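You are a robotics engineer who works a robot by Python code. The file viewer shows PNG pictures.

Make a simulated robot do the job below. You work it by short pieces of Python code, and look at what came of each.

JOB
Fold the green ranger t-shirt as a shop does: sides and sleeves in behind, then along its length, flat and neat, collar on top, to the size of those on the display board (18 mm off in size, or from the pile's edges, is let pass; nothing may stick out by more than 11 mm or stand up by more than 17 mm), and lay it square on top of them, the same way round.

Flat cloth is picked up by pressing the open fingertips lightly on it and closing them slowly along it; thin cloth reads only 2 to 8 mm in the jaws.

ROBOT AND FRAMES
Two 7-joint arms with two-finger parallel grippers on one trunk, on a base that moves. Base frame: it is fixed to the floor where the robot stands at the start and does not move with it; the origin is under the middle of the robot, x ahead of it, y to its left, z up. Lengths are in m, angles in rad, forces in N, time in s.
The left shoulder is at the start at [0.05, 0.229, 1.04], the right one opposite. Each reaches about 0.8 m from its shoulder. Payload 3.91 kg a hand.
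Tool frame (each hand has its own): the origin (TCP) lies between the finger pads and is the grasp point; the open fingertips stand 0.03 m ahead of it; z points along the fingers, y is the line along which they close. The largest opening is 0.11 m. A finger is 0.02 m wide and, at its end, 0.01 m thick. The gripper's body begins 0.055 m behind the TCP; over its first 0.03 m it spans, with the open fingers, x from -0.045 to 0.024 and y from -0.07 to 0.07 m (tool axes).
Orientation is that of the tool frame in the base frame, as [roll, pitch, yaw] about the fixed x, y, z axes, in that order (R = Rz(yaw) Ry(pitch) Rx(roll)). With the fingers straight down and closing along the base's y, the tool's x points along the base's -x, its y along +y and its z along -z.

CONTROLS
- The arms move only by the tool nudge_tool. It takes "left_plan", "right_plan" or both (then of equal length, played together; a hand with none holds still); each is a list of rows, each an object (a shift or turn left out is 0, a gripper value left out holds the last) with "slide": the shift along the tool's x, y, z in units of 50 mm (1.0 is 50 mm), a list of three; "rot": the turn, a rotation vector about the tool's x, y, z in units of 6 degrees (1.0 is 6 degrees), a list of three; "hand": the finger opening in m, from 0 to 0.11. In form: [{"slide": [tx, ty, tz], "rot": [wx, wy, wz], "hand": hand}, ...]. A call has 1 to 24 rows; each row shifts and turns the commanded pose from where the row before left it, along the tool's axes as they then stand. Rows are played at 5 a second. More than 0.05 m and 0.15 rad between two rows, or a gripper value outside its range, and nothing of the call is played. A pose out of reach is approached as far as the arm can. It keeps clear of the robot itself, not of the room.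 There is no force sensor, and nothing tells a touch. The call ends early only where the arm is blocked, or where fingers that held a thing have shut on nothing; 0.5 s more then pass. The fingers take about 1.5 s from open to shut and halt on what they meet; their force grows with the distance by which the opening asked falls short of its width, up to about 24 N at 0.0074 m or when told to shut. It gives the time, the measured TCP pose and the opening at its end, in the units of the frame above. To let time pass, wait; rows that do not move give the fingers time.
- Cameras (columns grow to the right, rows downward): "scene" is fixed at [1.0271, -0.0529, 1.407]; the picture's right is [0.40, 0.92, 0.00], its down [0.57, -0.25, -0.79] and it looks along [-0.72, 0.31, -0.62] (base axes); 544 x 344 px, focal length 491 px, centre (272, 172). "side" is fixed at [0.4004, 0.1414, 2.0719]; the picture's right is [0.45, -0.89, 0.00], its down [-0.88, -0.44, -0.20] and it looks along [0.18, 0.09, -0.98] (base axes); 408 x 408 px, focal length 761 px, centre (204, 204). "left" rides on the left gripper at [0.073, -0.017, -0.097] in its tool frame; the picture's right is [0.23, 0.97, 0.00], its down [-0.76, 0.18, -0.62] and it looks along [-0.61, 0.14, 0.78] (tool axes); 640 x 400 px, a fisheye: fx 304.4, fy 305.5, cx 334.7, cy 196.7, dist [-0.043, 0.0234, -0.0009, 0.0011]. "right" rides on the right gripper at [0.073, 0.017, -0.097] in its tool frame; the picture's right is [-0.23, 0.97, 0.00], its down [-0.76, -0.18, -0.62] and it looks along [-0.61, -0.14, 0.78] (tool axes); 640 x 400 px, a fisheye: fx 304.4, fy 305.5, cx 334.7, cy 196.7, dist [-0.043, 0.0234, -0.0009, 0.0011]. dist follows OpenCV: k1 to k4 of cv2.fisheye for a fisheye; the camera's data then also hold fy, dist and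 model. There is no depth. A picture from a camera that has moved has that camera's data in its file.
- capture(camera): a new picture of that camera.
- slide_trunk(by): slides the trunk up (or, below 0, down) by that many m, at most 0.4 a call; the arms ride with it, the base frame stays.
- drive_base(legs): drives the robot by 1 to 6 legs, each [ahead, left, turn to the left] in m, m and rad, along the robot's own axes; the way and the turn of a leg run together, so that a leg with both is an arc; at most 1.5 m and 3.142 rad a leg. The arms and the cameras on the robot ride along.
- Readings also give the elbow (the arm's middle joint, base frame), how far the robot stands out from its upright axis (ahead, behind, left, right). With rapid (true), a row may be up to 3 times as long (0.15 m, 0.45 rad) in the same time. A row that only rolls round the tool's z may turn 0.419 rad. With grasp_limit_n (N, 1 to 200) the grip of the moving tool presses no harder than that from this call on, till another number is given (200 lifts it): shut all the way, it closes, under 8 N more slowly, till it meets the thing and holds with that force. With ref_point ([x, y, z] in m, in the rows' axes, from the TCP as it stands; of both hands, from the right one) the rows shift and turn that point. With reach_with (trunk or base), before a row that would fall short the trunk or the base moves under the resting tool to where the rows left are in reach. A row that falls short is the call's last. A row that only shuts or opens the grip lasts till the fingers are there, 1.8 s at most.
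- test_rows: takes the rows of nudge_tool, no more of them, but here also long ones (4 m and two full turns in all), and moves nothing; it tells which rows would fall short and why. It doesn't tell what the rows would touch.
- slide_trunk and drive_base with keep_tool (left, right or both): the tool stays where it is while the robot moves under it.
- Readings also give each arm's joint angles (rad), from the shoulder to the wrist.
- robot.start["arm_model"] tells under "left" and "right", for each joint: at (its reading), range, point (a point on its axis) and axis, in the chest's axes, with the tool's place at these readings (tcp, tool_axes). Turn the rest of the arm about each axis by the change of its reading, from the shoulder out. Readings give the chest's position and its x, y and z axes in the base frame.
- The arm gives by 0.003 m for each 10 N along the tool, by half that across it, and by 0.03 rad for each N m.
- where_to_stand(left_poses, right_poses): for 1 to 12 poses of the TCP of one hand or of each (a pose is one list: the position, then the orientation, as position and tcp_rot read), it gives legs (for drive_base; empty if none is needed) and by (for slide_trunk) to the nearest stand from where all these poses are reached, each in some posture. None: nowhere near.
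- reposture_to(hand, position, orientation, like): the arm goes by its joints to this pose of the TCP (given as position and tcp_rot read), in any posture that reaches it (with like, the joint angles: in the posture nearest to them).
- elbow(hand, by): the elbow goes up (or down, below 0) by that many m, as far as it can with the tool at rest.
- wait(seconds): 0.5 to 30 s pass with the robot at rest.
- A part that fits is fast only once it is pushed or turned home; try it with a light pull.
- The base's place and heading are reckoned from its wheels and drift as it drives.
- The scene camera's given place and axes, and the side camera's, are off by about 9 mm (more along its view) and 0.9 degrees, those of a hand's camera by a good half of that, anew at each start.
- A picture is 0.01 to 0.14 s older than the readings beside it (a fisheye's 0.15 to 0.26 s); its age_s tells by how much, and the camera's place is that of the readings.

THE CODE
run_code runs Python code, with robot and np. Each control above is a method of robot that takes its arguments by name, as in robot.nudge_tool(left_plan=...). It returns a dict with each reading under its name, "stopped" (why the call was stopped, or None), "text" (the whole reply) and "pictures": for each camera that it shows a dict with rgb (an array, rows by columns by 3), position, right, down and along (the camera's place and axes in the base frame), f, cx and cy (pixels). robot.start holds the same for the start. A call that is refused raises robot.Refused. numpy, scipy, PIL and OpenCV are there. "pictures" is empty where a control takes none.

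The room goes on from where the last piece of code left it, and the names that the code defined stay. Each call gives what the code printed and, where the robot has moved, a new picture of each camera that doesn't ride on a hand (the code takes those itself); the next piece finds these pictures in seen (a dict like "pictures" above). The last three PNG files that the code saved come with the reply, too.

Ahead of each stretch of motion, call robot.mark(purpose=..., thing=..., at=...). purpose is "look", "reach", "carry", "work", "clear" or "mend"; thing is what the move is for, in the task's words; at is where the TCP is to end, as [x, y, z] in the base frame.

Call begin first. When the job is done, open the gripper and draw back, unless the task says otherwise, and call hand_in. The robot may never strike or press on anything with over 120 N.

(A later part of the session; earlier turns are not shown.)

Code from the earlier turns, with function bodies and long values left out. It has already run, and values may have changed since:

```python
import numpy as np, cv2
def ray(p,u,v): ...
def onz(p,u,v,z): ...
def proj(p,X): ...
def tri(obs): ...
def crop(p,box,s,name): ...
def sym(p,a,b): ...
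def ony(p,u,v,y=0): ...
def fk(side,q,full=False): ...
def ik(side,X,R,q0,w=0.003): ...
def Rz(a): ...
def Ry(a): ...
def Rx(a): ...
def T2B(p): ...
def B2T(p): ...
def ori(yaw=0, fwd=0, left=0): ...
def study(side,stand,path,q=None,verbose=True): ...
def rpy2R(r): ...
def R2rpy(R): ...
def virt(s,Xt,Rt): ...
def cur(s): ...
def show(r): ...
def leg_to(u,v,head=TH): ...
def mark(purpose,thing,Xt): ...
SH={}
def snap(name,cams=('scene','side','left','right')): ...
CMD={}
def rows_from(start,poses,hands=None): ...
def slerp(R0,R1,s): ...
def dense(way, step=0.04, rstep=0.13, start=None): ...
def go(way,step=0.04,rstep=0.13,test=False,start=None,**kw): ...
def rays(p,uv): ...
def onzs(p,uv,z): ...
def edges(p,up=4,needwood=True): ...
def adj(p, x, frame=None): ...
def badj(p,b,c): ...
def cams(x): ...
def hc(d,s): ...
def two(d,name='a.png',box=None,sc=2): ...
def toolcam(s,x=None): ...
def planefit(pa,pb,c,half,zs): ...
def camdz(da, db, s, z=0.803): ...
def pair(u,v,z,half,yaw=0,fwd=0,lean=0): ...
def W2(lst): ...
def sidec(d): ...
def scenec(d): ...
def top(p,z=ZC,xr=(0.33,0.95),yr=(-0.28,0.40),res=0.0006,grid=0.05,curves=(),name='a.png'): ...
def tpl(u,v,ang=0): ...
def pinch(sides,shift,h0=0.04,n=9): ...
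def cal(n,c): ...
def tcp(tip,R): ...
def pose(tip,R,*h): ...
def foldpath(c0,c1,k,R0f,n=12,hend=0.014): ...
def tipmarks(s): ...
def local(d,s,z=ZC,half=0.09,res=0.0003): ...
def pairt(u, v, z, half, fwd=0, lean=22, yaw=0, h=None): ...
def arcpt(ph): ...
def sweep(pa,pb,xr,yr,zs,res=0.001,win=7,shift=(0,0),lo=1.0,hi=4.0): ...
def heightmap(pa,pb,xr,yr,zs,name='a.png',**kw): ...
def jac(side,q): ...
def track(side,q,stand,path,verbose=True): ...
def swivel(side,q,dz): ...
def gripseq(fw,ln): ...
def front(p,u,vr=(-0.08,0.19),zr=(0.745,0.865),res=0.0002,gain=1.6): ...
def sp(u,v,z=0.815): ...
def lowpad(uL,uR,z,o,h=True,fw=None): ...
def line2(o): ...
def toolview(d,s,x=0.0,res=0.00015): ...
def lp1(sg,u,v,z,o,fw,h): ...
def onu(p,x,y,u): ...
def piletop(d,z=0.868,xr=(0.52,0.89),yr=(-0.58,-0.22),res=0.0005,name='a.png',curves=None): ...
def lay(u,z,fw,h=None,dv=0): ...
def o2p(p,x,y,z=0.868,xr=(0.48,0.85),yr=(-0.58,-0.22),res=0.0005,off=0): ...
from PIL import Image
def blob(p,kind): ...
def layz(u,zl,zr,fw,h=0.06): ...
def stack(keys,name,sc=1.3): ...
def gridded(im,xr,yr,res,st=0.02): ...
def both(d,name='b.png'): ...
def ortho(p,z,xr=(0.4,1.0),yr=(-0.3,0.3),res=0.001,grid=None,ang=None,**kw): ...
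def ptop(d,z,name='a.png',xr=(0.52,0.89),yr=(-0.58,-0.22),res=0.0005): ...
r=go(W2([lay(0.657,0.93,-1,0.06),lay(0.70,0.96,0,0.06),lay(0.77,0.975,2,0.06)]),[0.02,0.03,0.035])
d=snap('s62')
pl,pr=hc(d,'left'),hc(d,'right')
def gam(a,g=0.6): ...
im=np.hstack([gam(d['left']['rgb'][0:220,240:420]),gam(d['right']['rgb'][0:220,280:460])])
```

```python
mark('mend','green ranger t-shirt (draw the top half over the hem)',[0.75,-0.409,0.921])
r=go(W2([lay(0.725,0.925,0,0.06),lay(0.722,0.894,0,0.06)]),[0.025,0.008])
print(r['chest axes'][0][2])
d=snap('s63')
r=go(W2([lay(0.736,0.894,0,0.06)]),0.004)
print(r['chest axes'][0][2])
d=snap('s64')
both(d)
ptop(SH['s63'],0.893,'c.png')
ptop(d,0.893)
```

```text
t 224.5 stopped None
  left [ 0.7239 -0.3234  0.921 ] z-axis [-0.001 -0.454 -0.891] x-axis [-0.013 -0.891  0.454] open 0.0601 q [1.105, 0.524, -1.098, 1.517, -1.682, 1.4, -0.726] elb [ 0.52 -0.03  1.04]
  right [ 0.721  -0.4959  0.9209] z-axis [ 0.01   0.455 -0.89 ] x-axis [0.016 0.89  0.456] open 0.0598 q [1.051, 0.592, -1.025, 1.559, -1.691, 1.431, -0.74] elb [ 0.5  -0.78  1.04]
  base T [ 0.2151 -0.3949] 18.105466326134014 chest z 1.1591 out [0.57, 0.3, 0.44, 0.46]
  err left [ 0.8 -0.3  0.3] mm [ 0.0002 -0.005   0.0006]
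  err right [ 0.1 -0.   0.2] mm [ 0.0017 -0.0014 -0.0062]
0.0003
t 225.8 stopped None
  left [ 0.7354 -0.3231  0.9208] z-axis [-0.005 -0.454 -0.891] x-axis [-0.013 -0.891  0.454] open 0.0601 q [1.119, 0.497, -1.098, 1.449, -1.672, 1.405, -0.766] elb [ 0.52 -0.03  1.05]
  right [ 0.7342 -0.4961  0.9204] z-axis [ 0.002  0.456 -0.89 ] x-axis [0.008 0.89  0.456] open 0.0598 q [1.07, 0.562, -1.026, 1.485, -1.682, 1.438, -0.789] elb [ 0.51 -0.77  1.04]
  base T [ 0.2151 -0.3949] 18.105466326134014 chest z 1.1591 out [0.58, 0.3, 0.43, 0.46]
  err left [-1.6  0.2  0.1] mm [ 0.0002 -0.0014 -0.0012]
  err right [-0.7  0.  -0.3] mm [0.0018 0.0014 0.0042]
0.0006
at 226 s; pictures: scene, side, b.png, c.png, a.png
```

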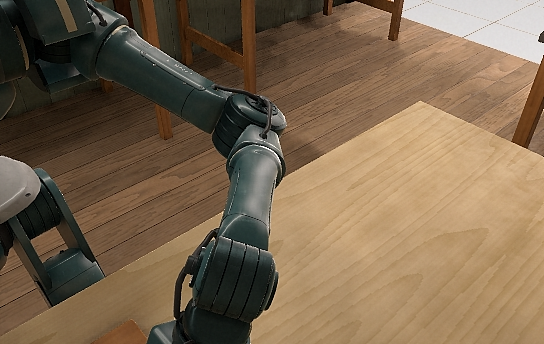

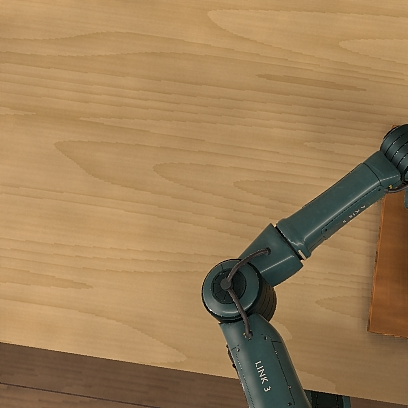

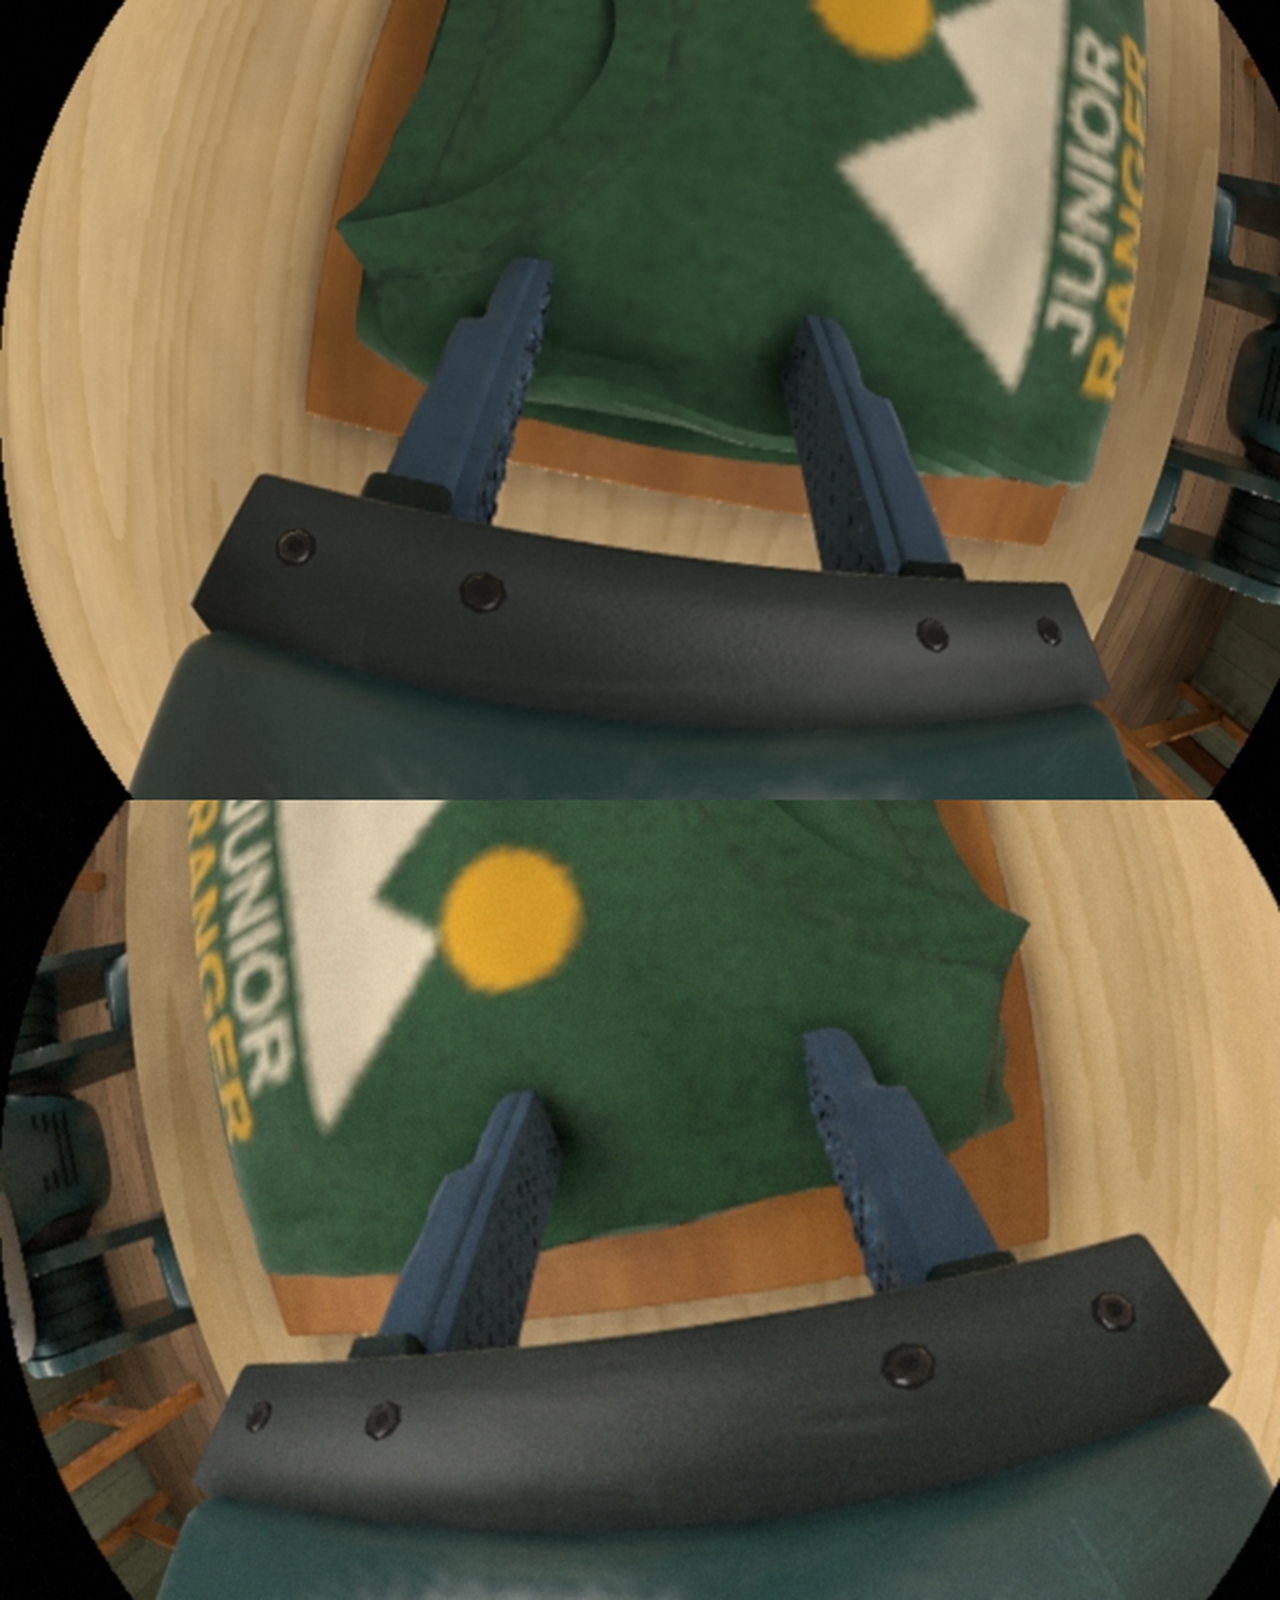

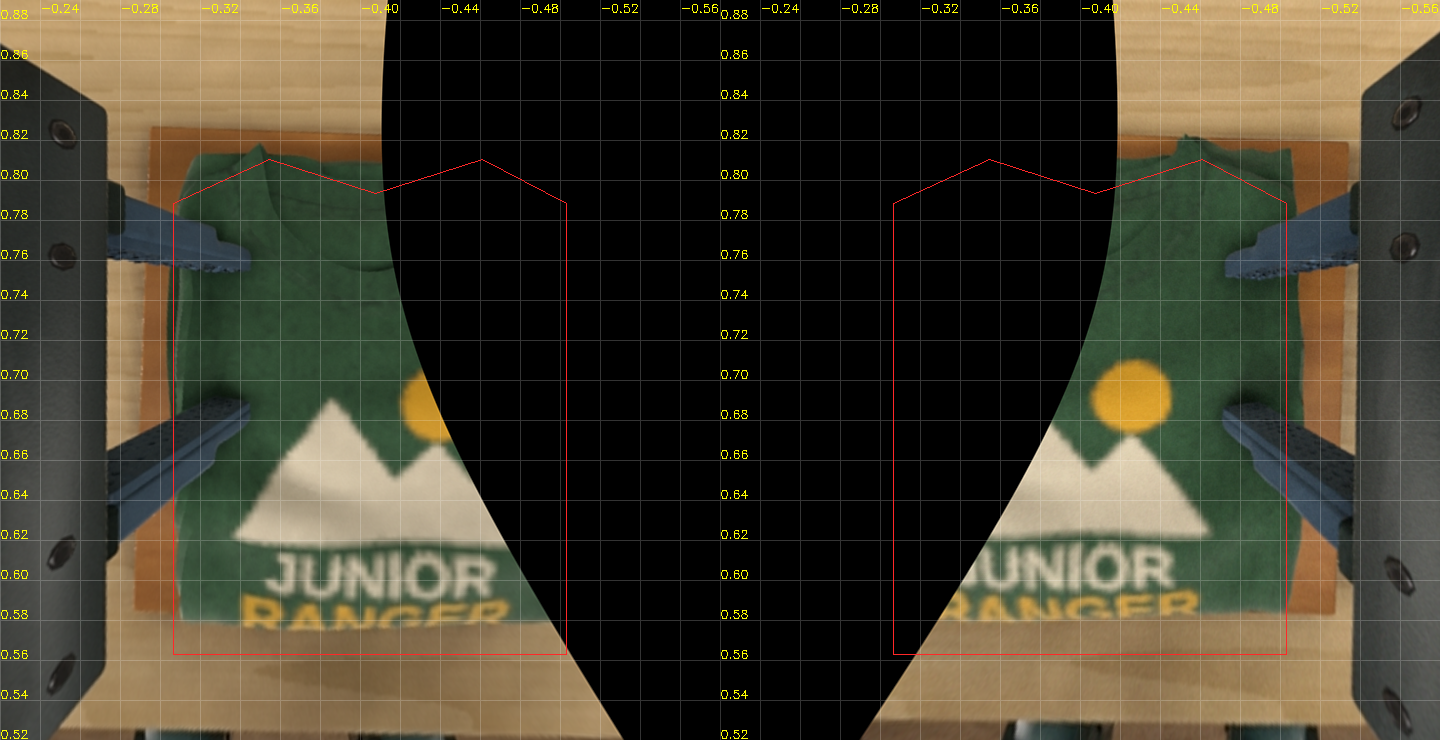

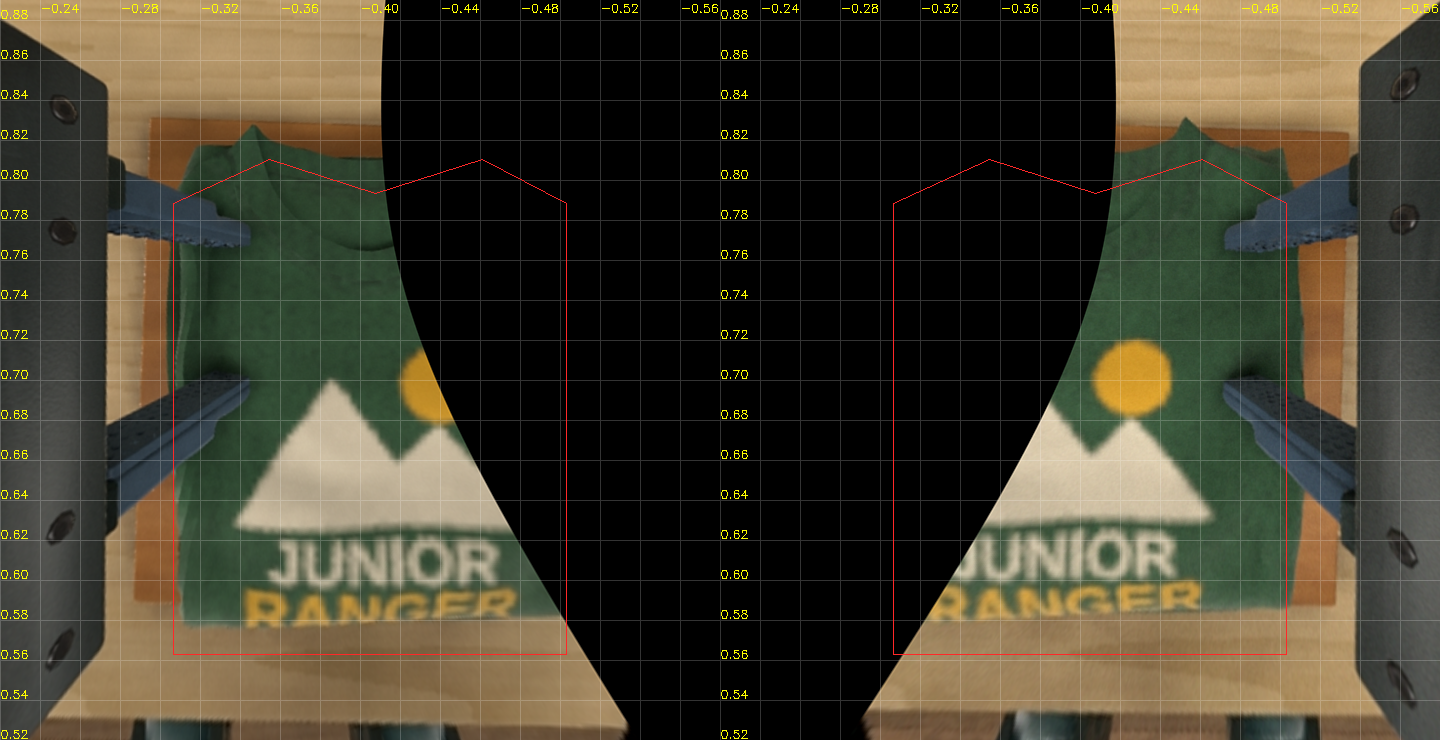

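```python
r=go(W2([lay(0.751,0.894,0,0.06)]),0.004)
print(r['chest axes'][0][2])
d=snap('s65')
both(d)
ptop(d,0.893)
im=np.hstack([gam(d['left']['rgb'][40:240,130:330]),gam(d['right']['rgb'][20:220,370:570])])
Image.fromarray(im).resize((400*4,200*4),Image.LANCZOS).save('c.png')
```

```text
t 227.4 stopped None
  left [ 0.7522 -0.3236  0.9209] z-axis [-0.005 -0.454 -0.891] x-axis [-0.013 -0.891  0.454] open 0.0601 q [1.141, 0.461, -1.098, 1.36, -1.665, 1.41, -0.815] elb [ 0.53 -0.04  1.05]
  right [ 0.7505 -0.4965  0.9212] z-axis [ 0.002  0.456 -0.89 ] x-axis [0.008 0.89  0.456] open 0.0598 q [1.094, 0.527, -1.028, 1.4, -1.677, 1.443, -0.834] elb [ 0.52 -0.76  1.04]
  base T [ 0.2151 -0.3949] 18.105466326134014 chest z 1.1591 out [0.6, 0.3, 0.42, 0.44]
  err left [ 0.1 -0.1  0.2] mm [ 0.0002 -0.0014 -0.0012]
  err right [ 0.5 -0.2  0.5] mm [0.0018 0.0014 0.0042]
0.0004
at 228 s; pictures: scene, side, b.png, a.png, c.png
```

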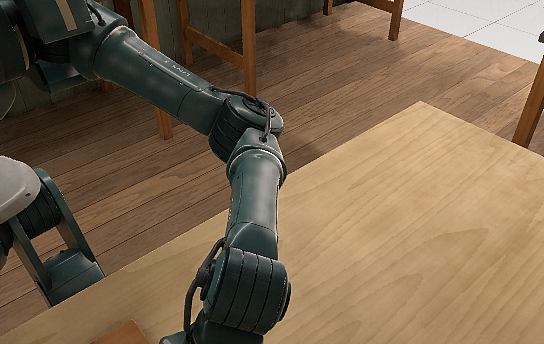

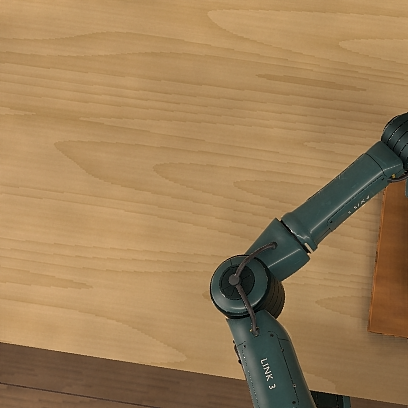

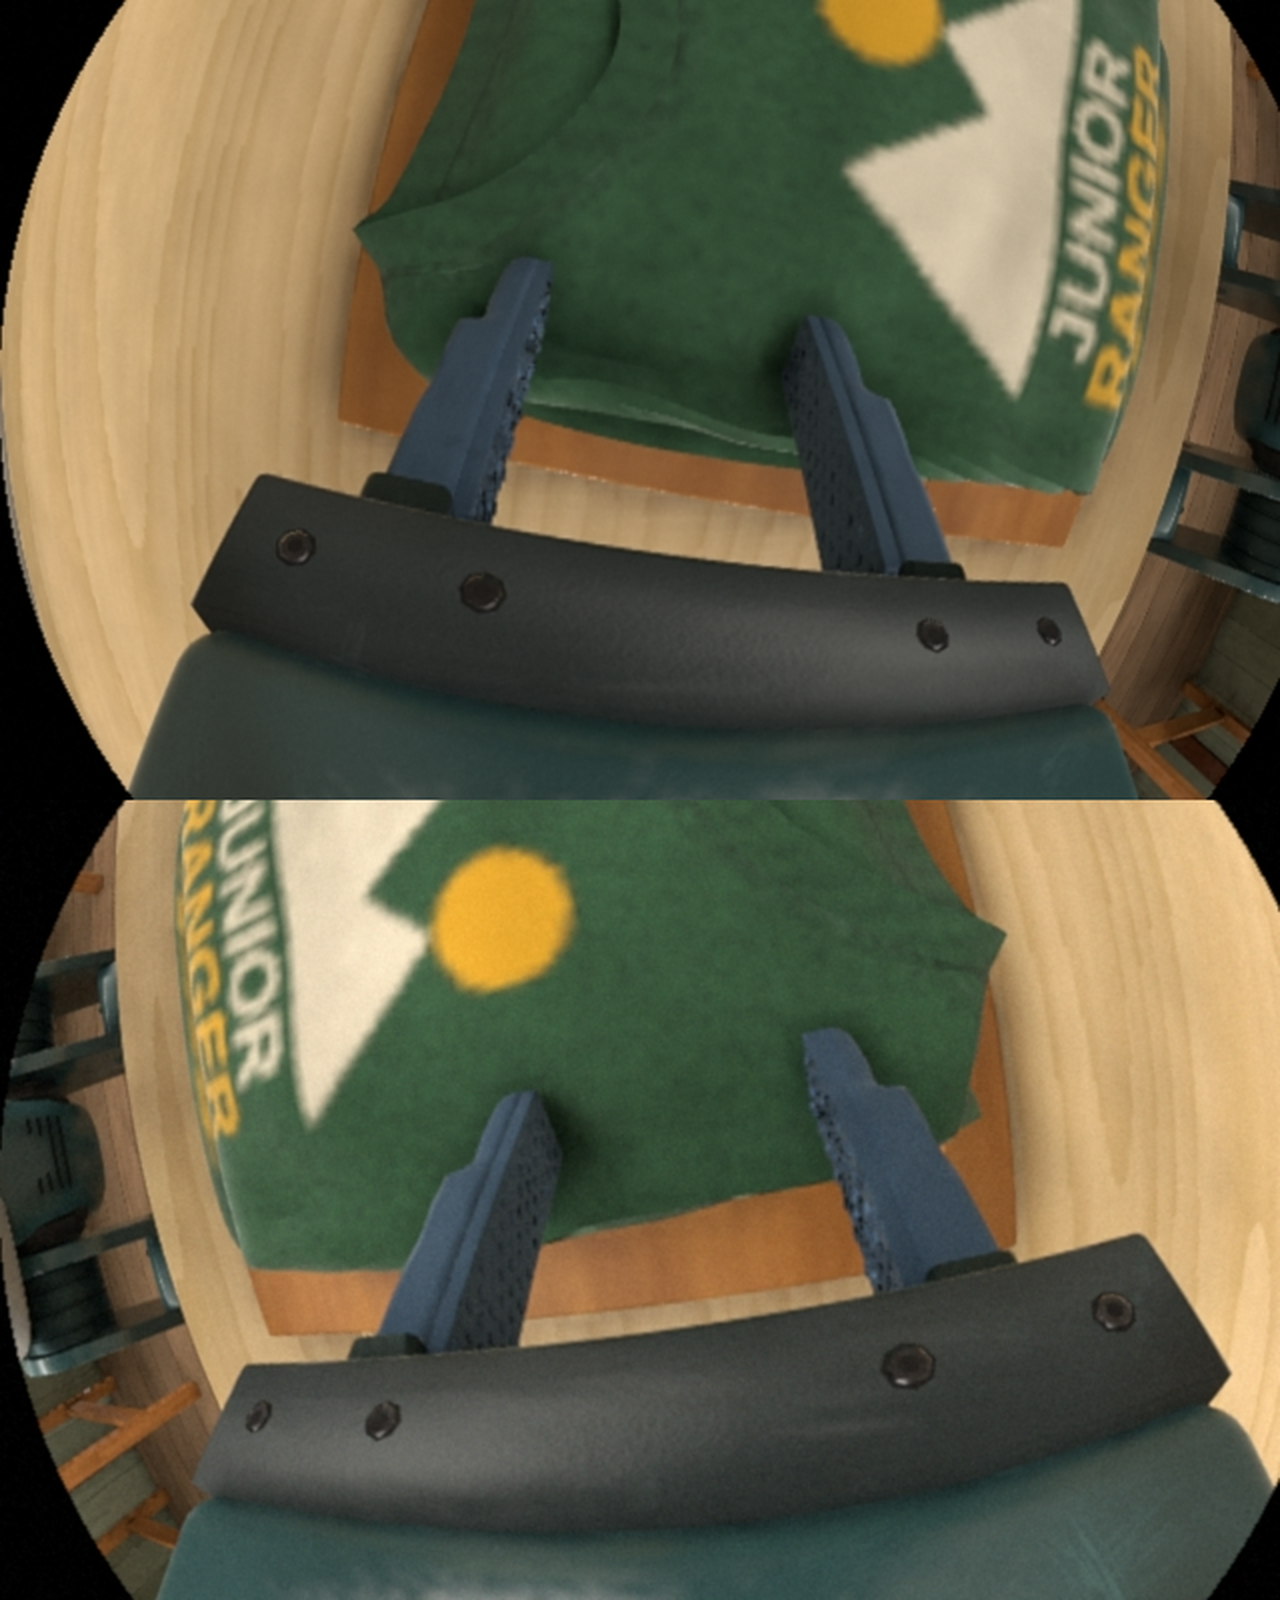

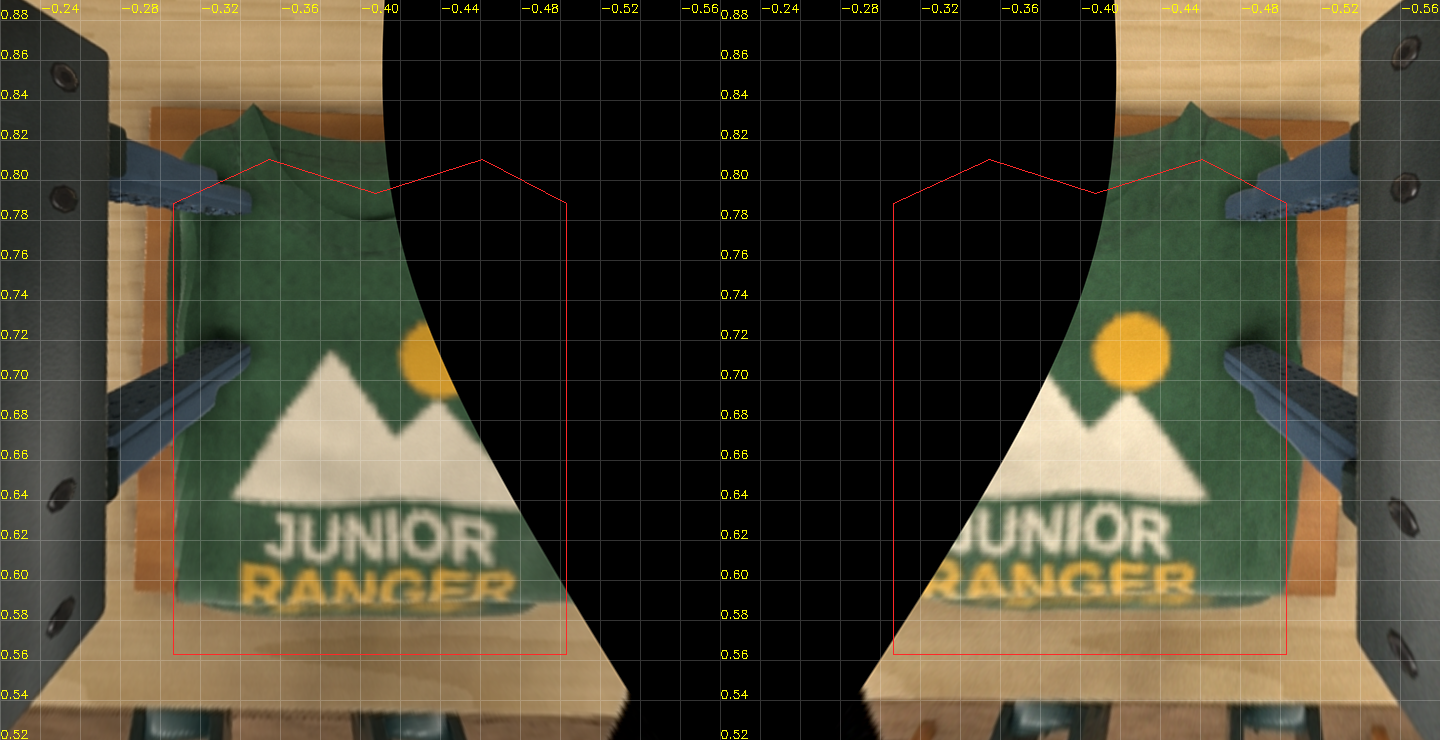

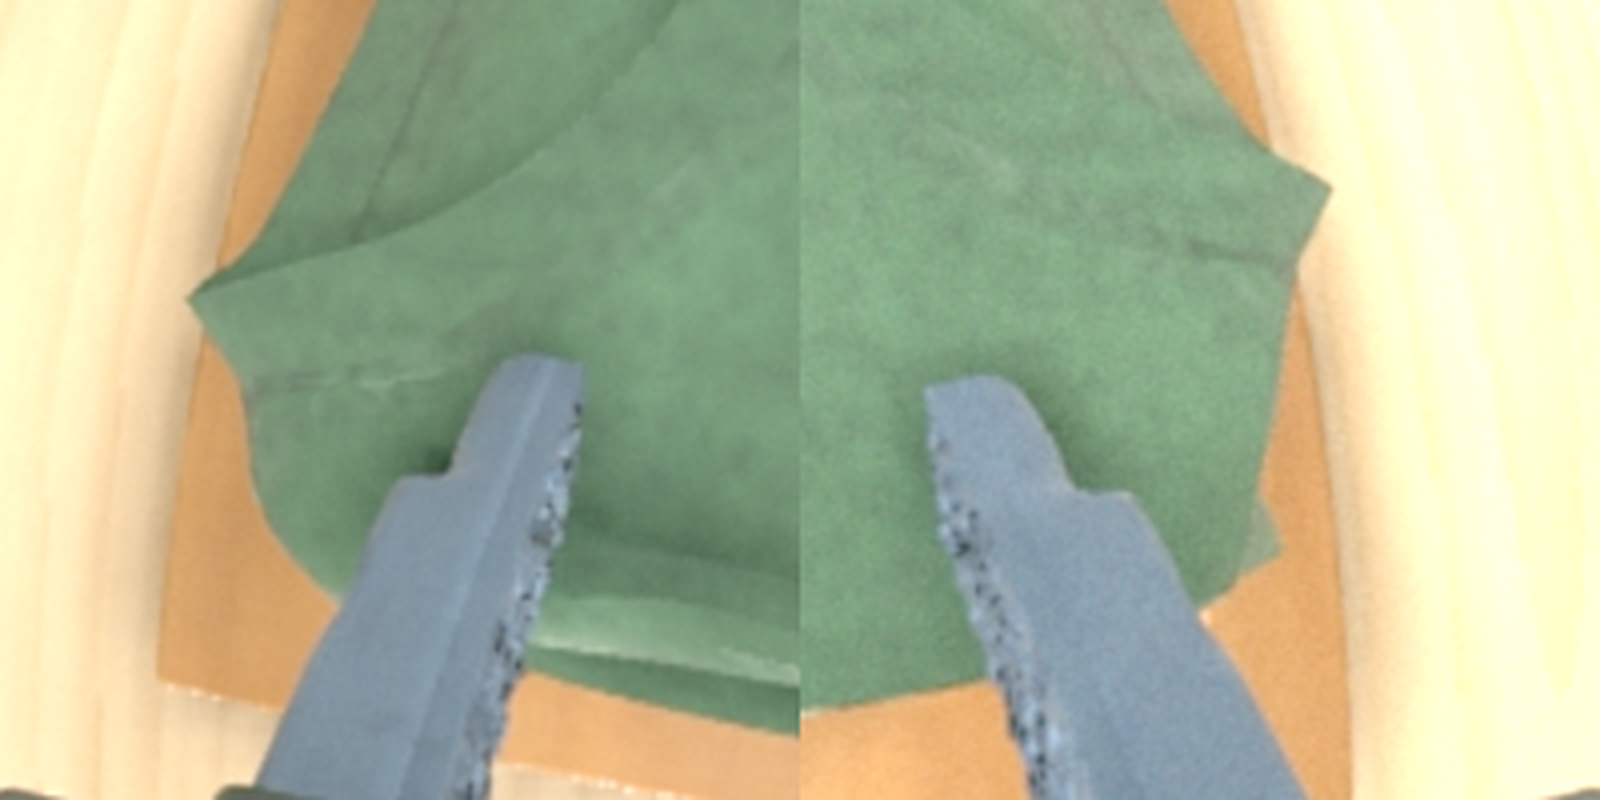

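```python
r=go(W2([lay(0.760,0.894,0,0.06)]),0.003)
print(r['chest axes'][0][2])
d=snap('s66')
ptop(d,0.893,'c.png')
mark('mend','green ranger t-shirt (slide it square onto the pile)',[0.668,-0.409,0.96])
r=go(W2([lay(0.760,0.925,0,0.06),lay(0.72,0.945,0,0.06),lay(0.67,0.94,0,0.06)]),[0.016,0.025,0.025])
d=snap('s67')
both(d)
ptop(d,0.898)
```

```text
t 228.5 stopped None
  left [ 0.7619 -0.323   0.9207] z-axis [-0.006 -0.454 -0.891] x-axis [-0.011 -0.891  0.454] open 0.0601 q [1.154, 0.44, -1.098, 1.307, -1.662, 1.412, -0.845] elb [ 0.53 -0.05  1.05]
  right [ 0.7591 -0.4959  0.9205] z-axis [ 0.012  0.45  -0.893] x-axis [0.012 0.893 0.45 ] open 0.0598 q [1.107, 0.508, -1.033, 1.363, -1.688, 1.44, -0.843] elb [ 0.52 -0.76  1.04]
  base T [ 0.2151 -0.3949] 18.105466326134014 chest z 1.1591 out [0.61, 0.3, 0.42, 0.44]
  err left [ 0.8  0.6 -0. ] mm [ 0.0002  0.0005 -0.0002]
  err right [ 0.2  0.5 -0.2] mm [-0.0043 -0.0049 -0.004 ]
0.0004
t 231.5 stopped None
  left [ 0.6714 -0.3227  0.9672] z-axis [-0.006 -0.457 -0.889] x-axis [-0.009 -0.889  0.457] open 0.0601 q [1.129, 0.62, -1.065, 1.78, -1.635, 1.457, -0.539] elb [0.51 0.   1.06]
  right [ 0.6692 -0.4953  0.9672] z-axis [ 0.006  0.454 -0.891] x-axis [0.016 0.891 0.454] open 0.0598 q [1.072, 0.688, -0.99, 1.82, -1.639, 1.489, -0.555] elb [ 0.49 -0.81  1.05]
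  base T [ 0.2151 -0.3949] 18.105466326134014 chest z 1.1593 out [0.52, 0.3, 0.46, 0.49]
  err left [ 0.3 -0.3  0.5] mm [-0.0037  0.0015  0.0014]
  err right [ 0.3 -0.   0.5] mm [-0.0002  0.0014 -0.0048]
at 232 s; pictures: scene, side, c.png, b.png, a.png
```

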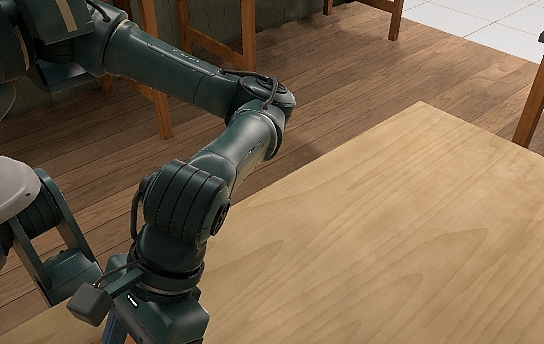

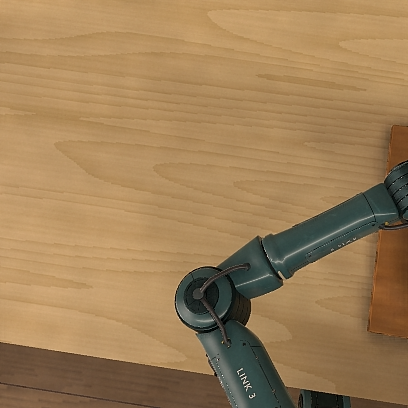

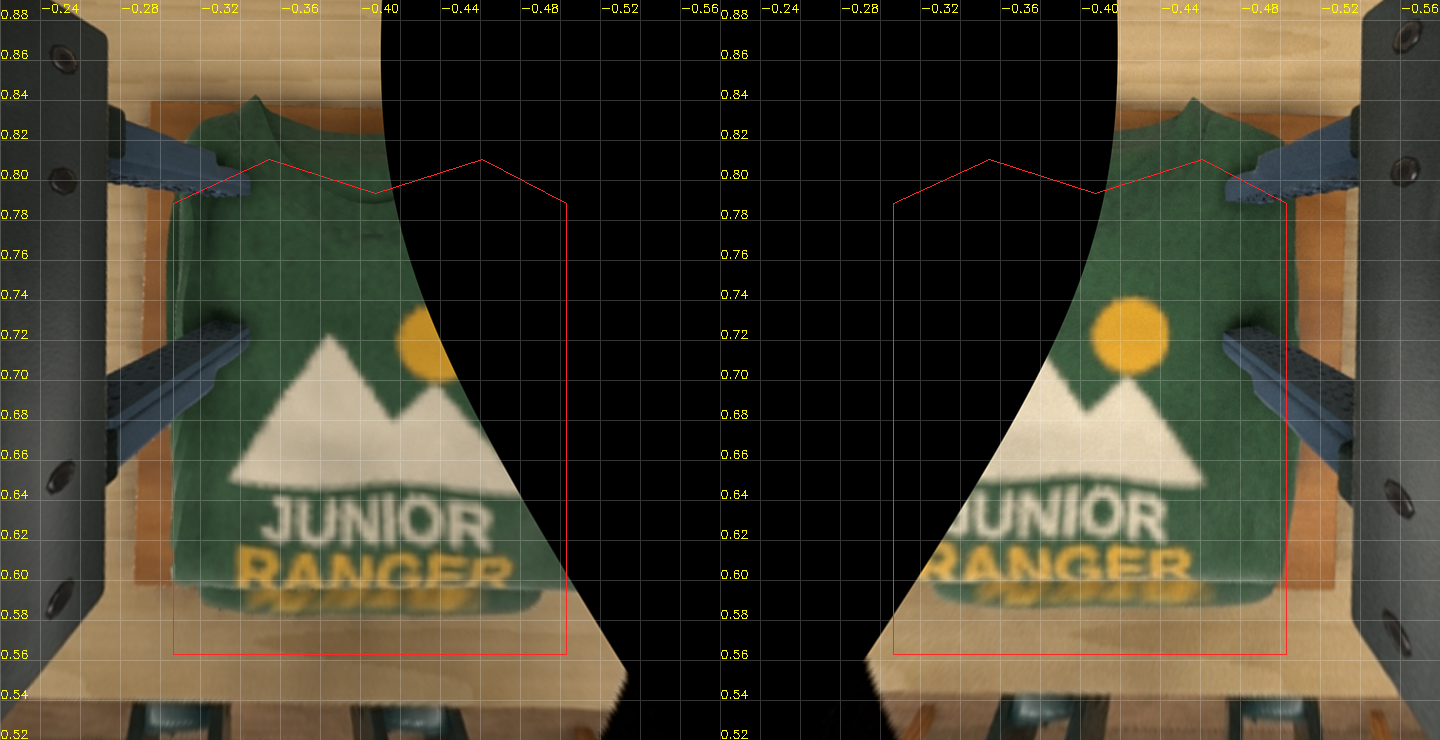

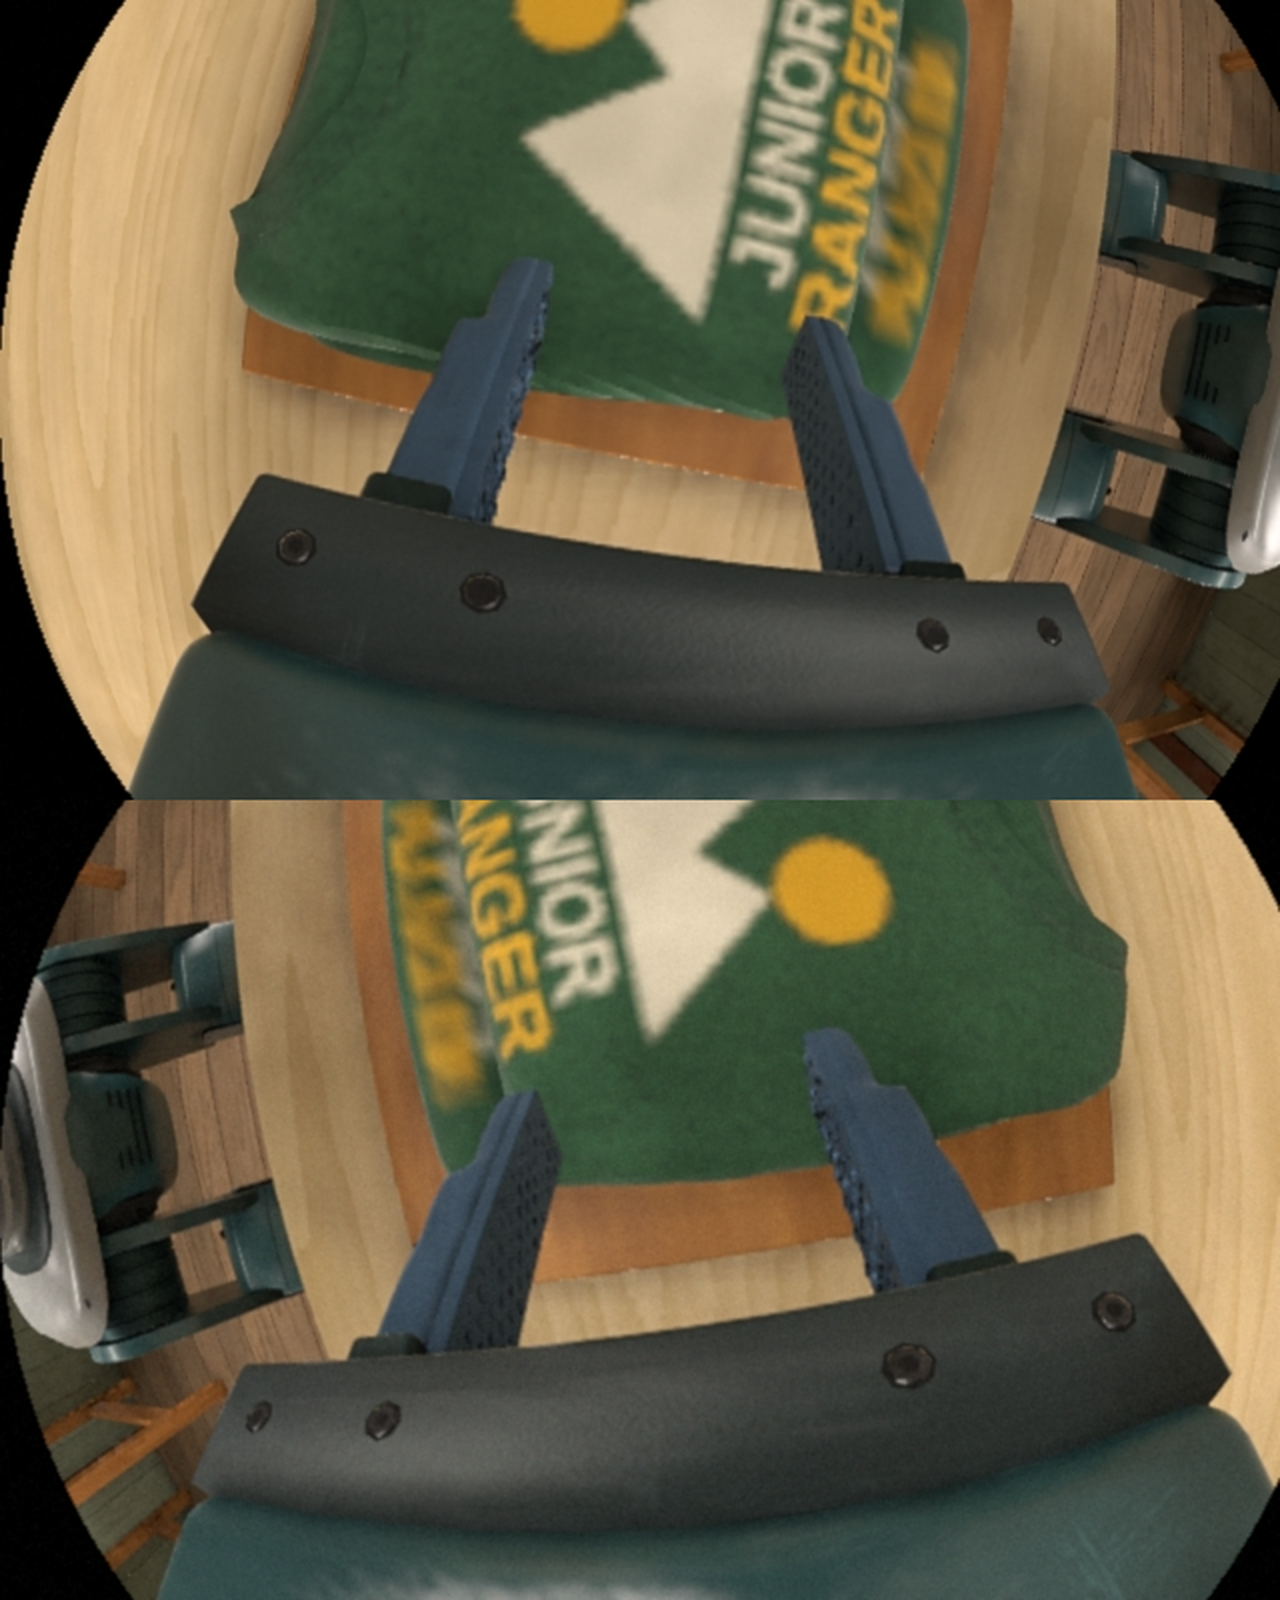

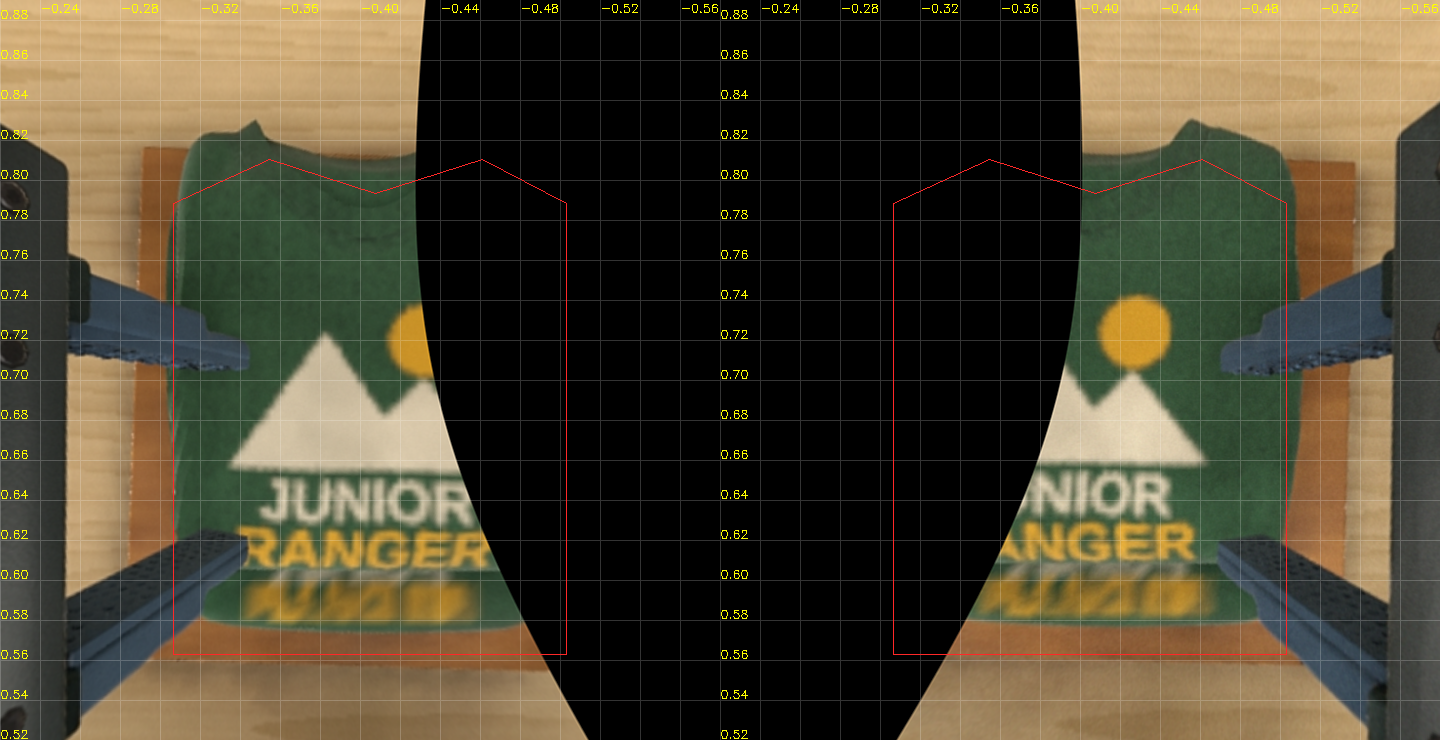

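```python
mark('mend','green ranger t-shirt (slide it square onto the pile)',[0.623,-0.409,0.918])
r=go(W2([lay(0.666,0.905,-1,0.06),lay(0.666,0.888,-1,0.06),lay(0.666,0.888,-1,0.06),lay(0.641,0.888,-1,0.06)]),[0.015,0.005,0.005,0.0035])
print(r['chest axes'][0][2])
d=snap('s68')
both(d)
ptop(d,0.893)
```

```text
t 235.1 stopped None
  left [ 0.6453 -0.3217  0.9187] z-axis [-0.011 -0.457 -0.889] x-axis [-0.005 -0.889  0.457] open 0.0601 q [1.005, 0.661, -1.089, 1.862, -1.721, 1.381, -0.527] elb [0.48 0.01 1.03]
  right [ 0.6424 -0.4952  0.9186] z-axis [ 0.001  0.457 -0.889] x-axis [0.012 0.889 0.457] open 0.0598 q [0.939, 0.731, -1.009, 1.902, -1.723, 1.405, -0.557] elb [ 0.47 -0.82  1.02]
  base T [ 0.2151 -0.3949] 18.105466326134014 chest z 1.1592 out [0.49, 0.3, 0.48, 0.5]
  err left [2.8 0.4 4. ] mm [-0.0039 -0.0098  0.0032]
  err right [ 2.  -0.3  3.9] mm [ 0.0036 -0.0125  0.001 ]
0.0003
at 235 s; pictures: scene, side, b.png, a.png
```

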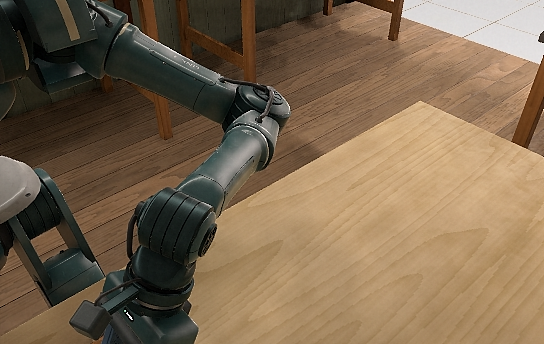

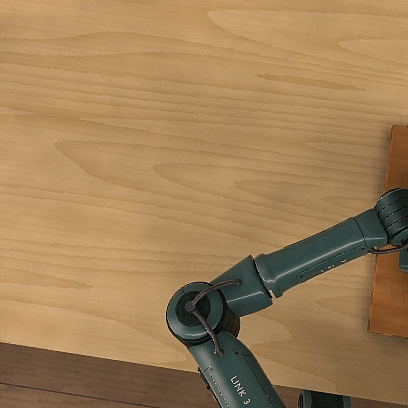

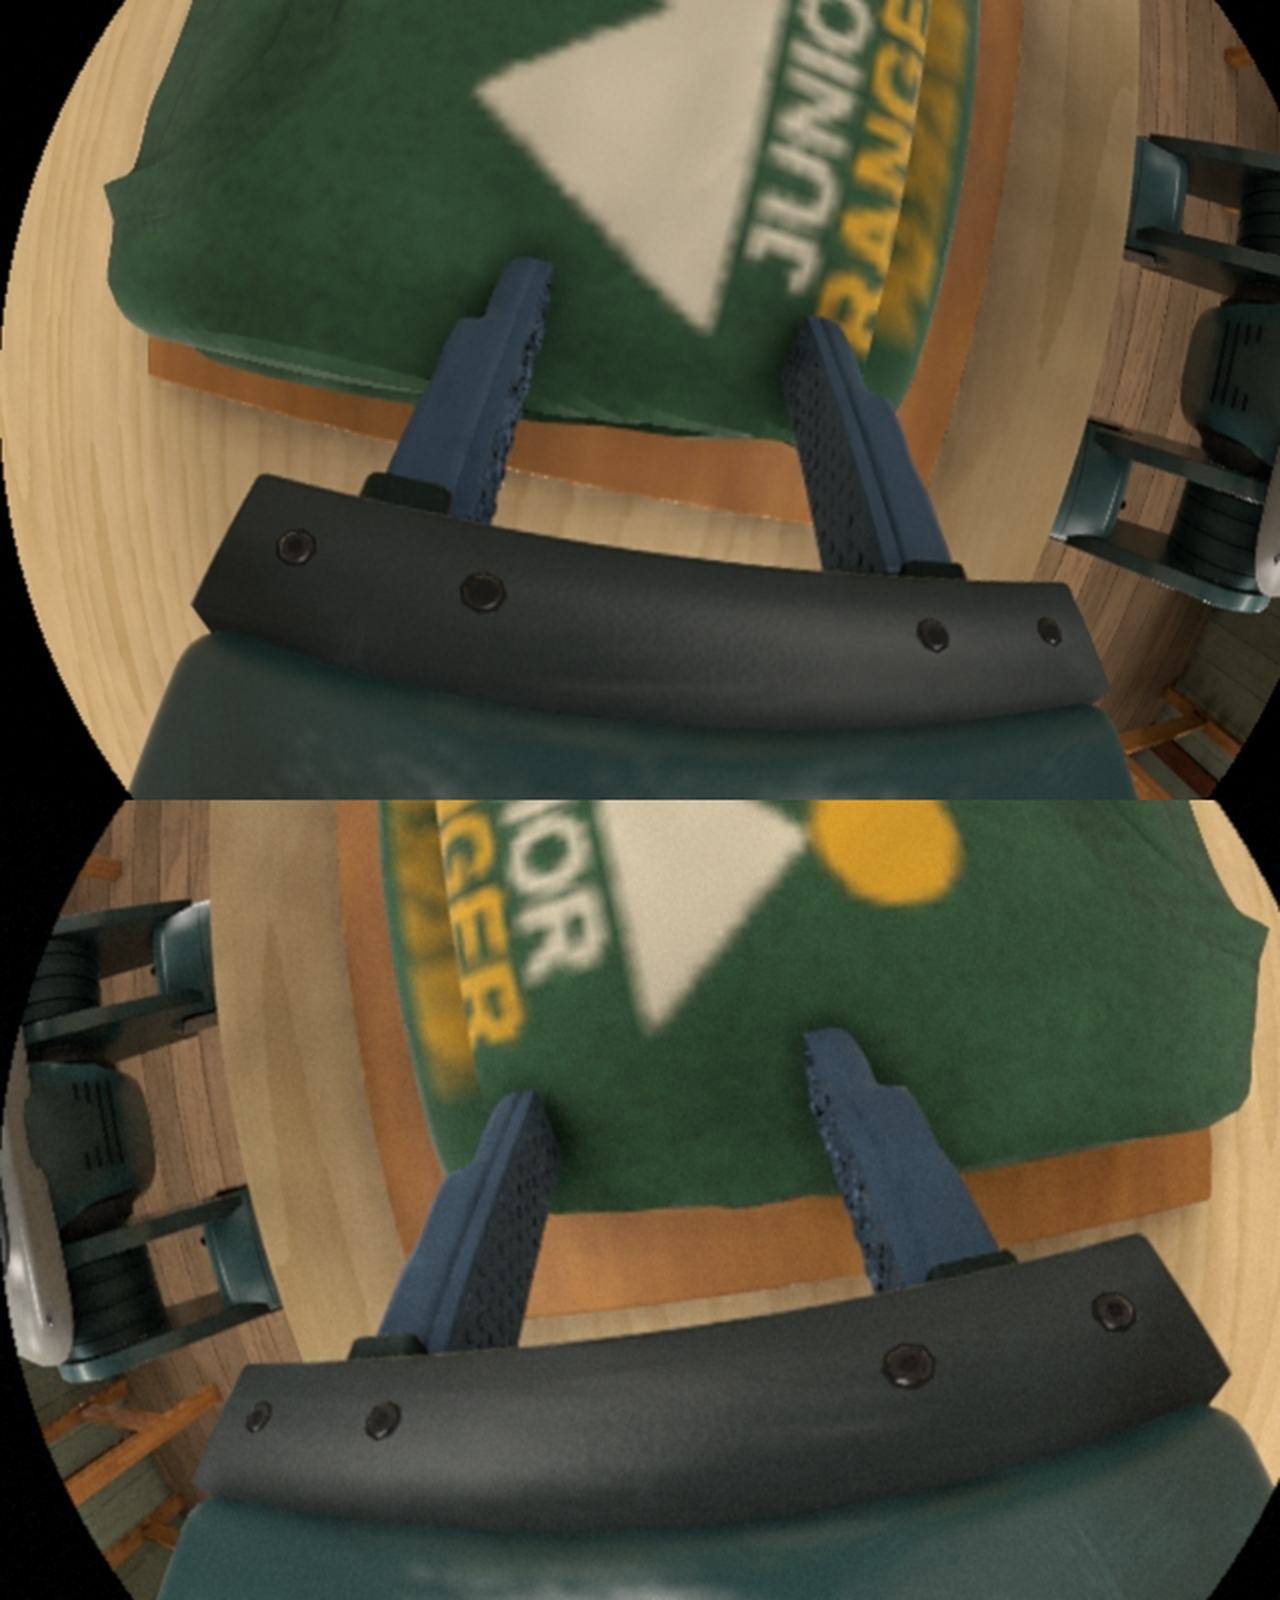

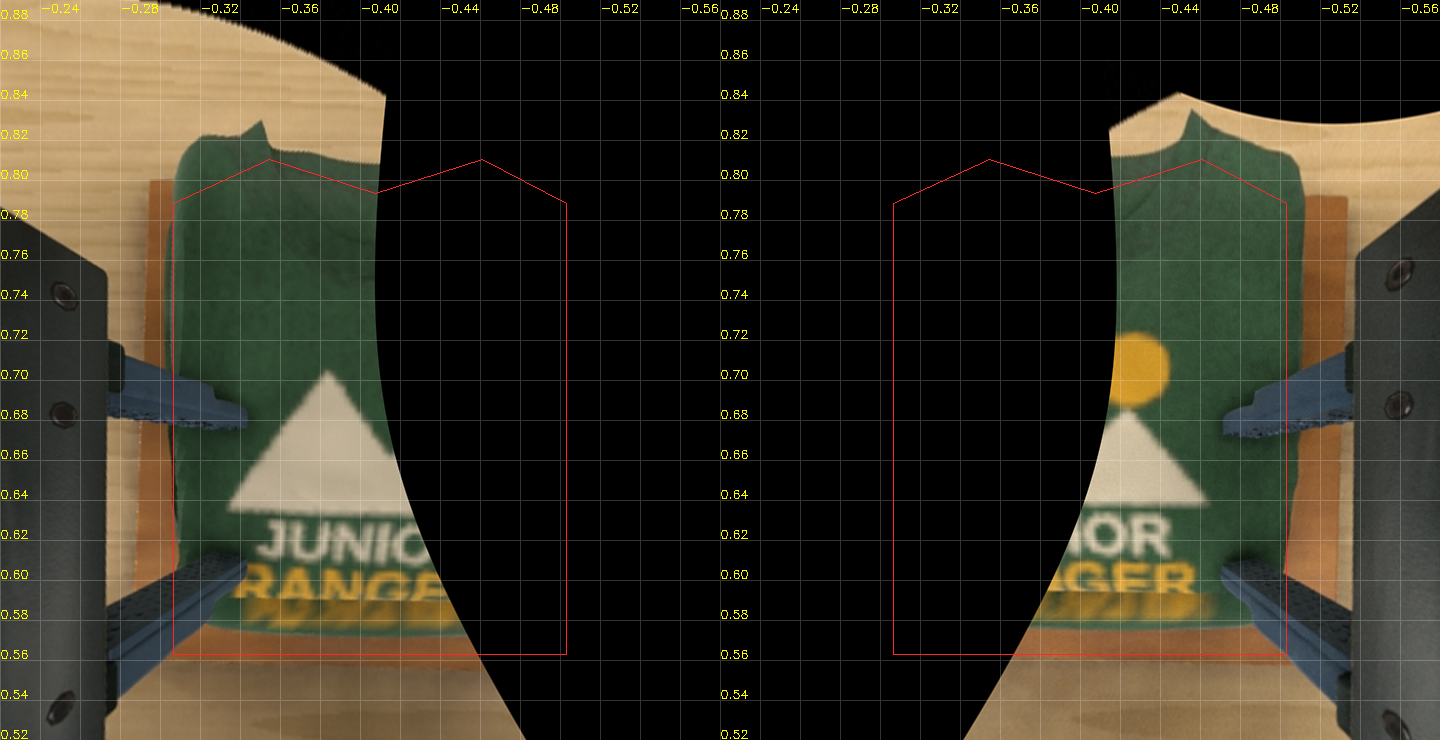

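```python
r=go(W2([lay(0.625,0.8875,-1,0.06)]),0.003,start=dict(CMD))
print(r['chest axes'][0][2])
d=snap('s69')
both(d)
ptop(d,0.893)
```

```text
t 237.1 stopped None
  left [ 0.6294 -0.3212  0.9186] z-axis [-0.011 -0.457 -0.889] x-axis [-0.005 -0.889  0.457] open 0.0601 q [0.99, 0.688, -1.091, 1.927, -1.733, 1.375, -0.487] elb [0.48 0.02 1.03]
  right [ 0.6264 -0.496   0.9177] z-axis [ 0.004  0.457 -0.889] x-axis [0.01  0.889 0.457] open 0.0605 q [0.918, 0.759, -1.009, 1.969, -1.733, 1.396, -0.522] elb [ 0.46 -0.82  1.02]
  base T [ 0.2151 -0.3949] 18.105466326134014 chest z 1.1592 out [0.48, 0.3, 0.48, 0.5]
  err left [2.9 0.7 4.4] mm [-0.0039 -0.0098  0.0032]
  err right [ 2.  -1.3  3.5] mm [ 0.0036 -0.0161  0.0012]
0.0001
at 237 s; pictures: scene, side, b.png, a.png
```

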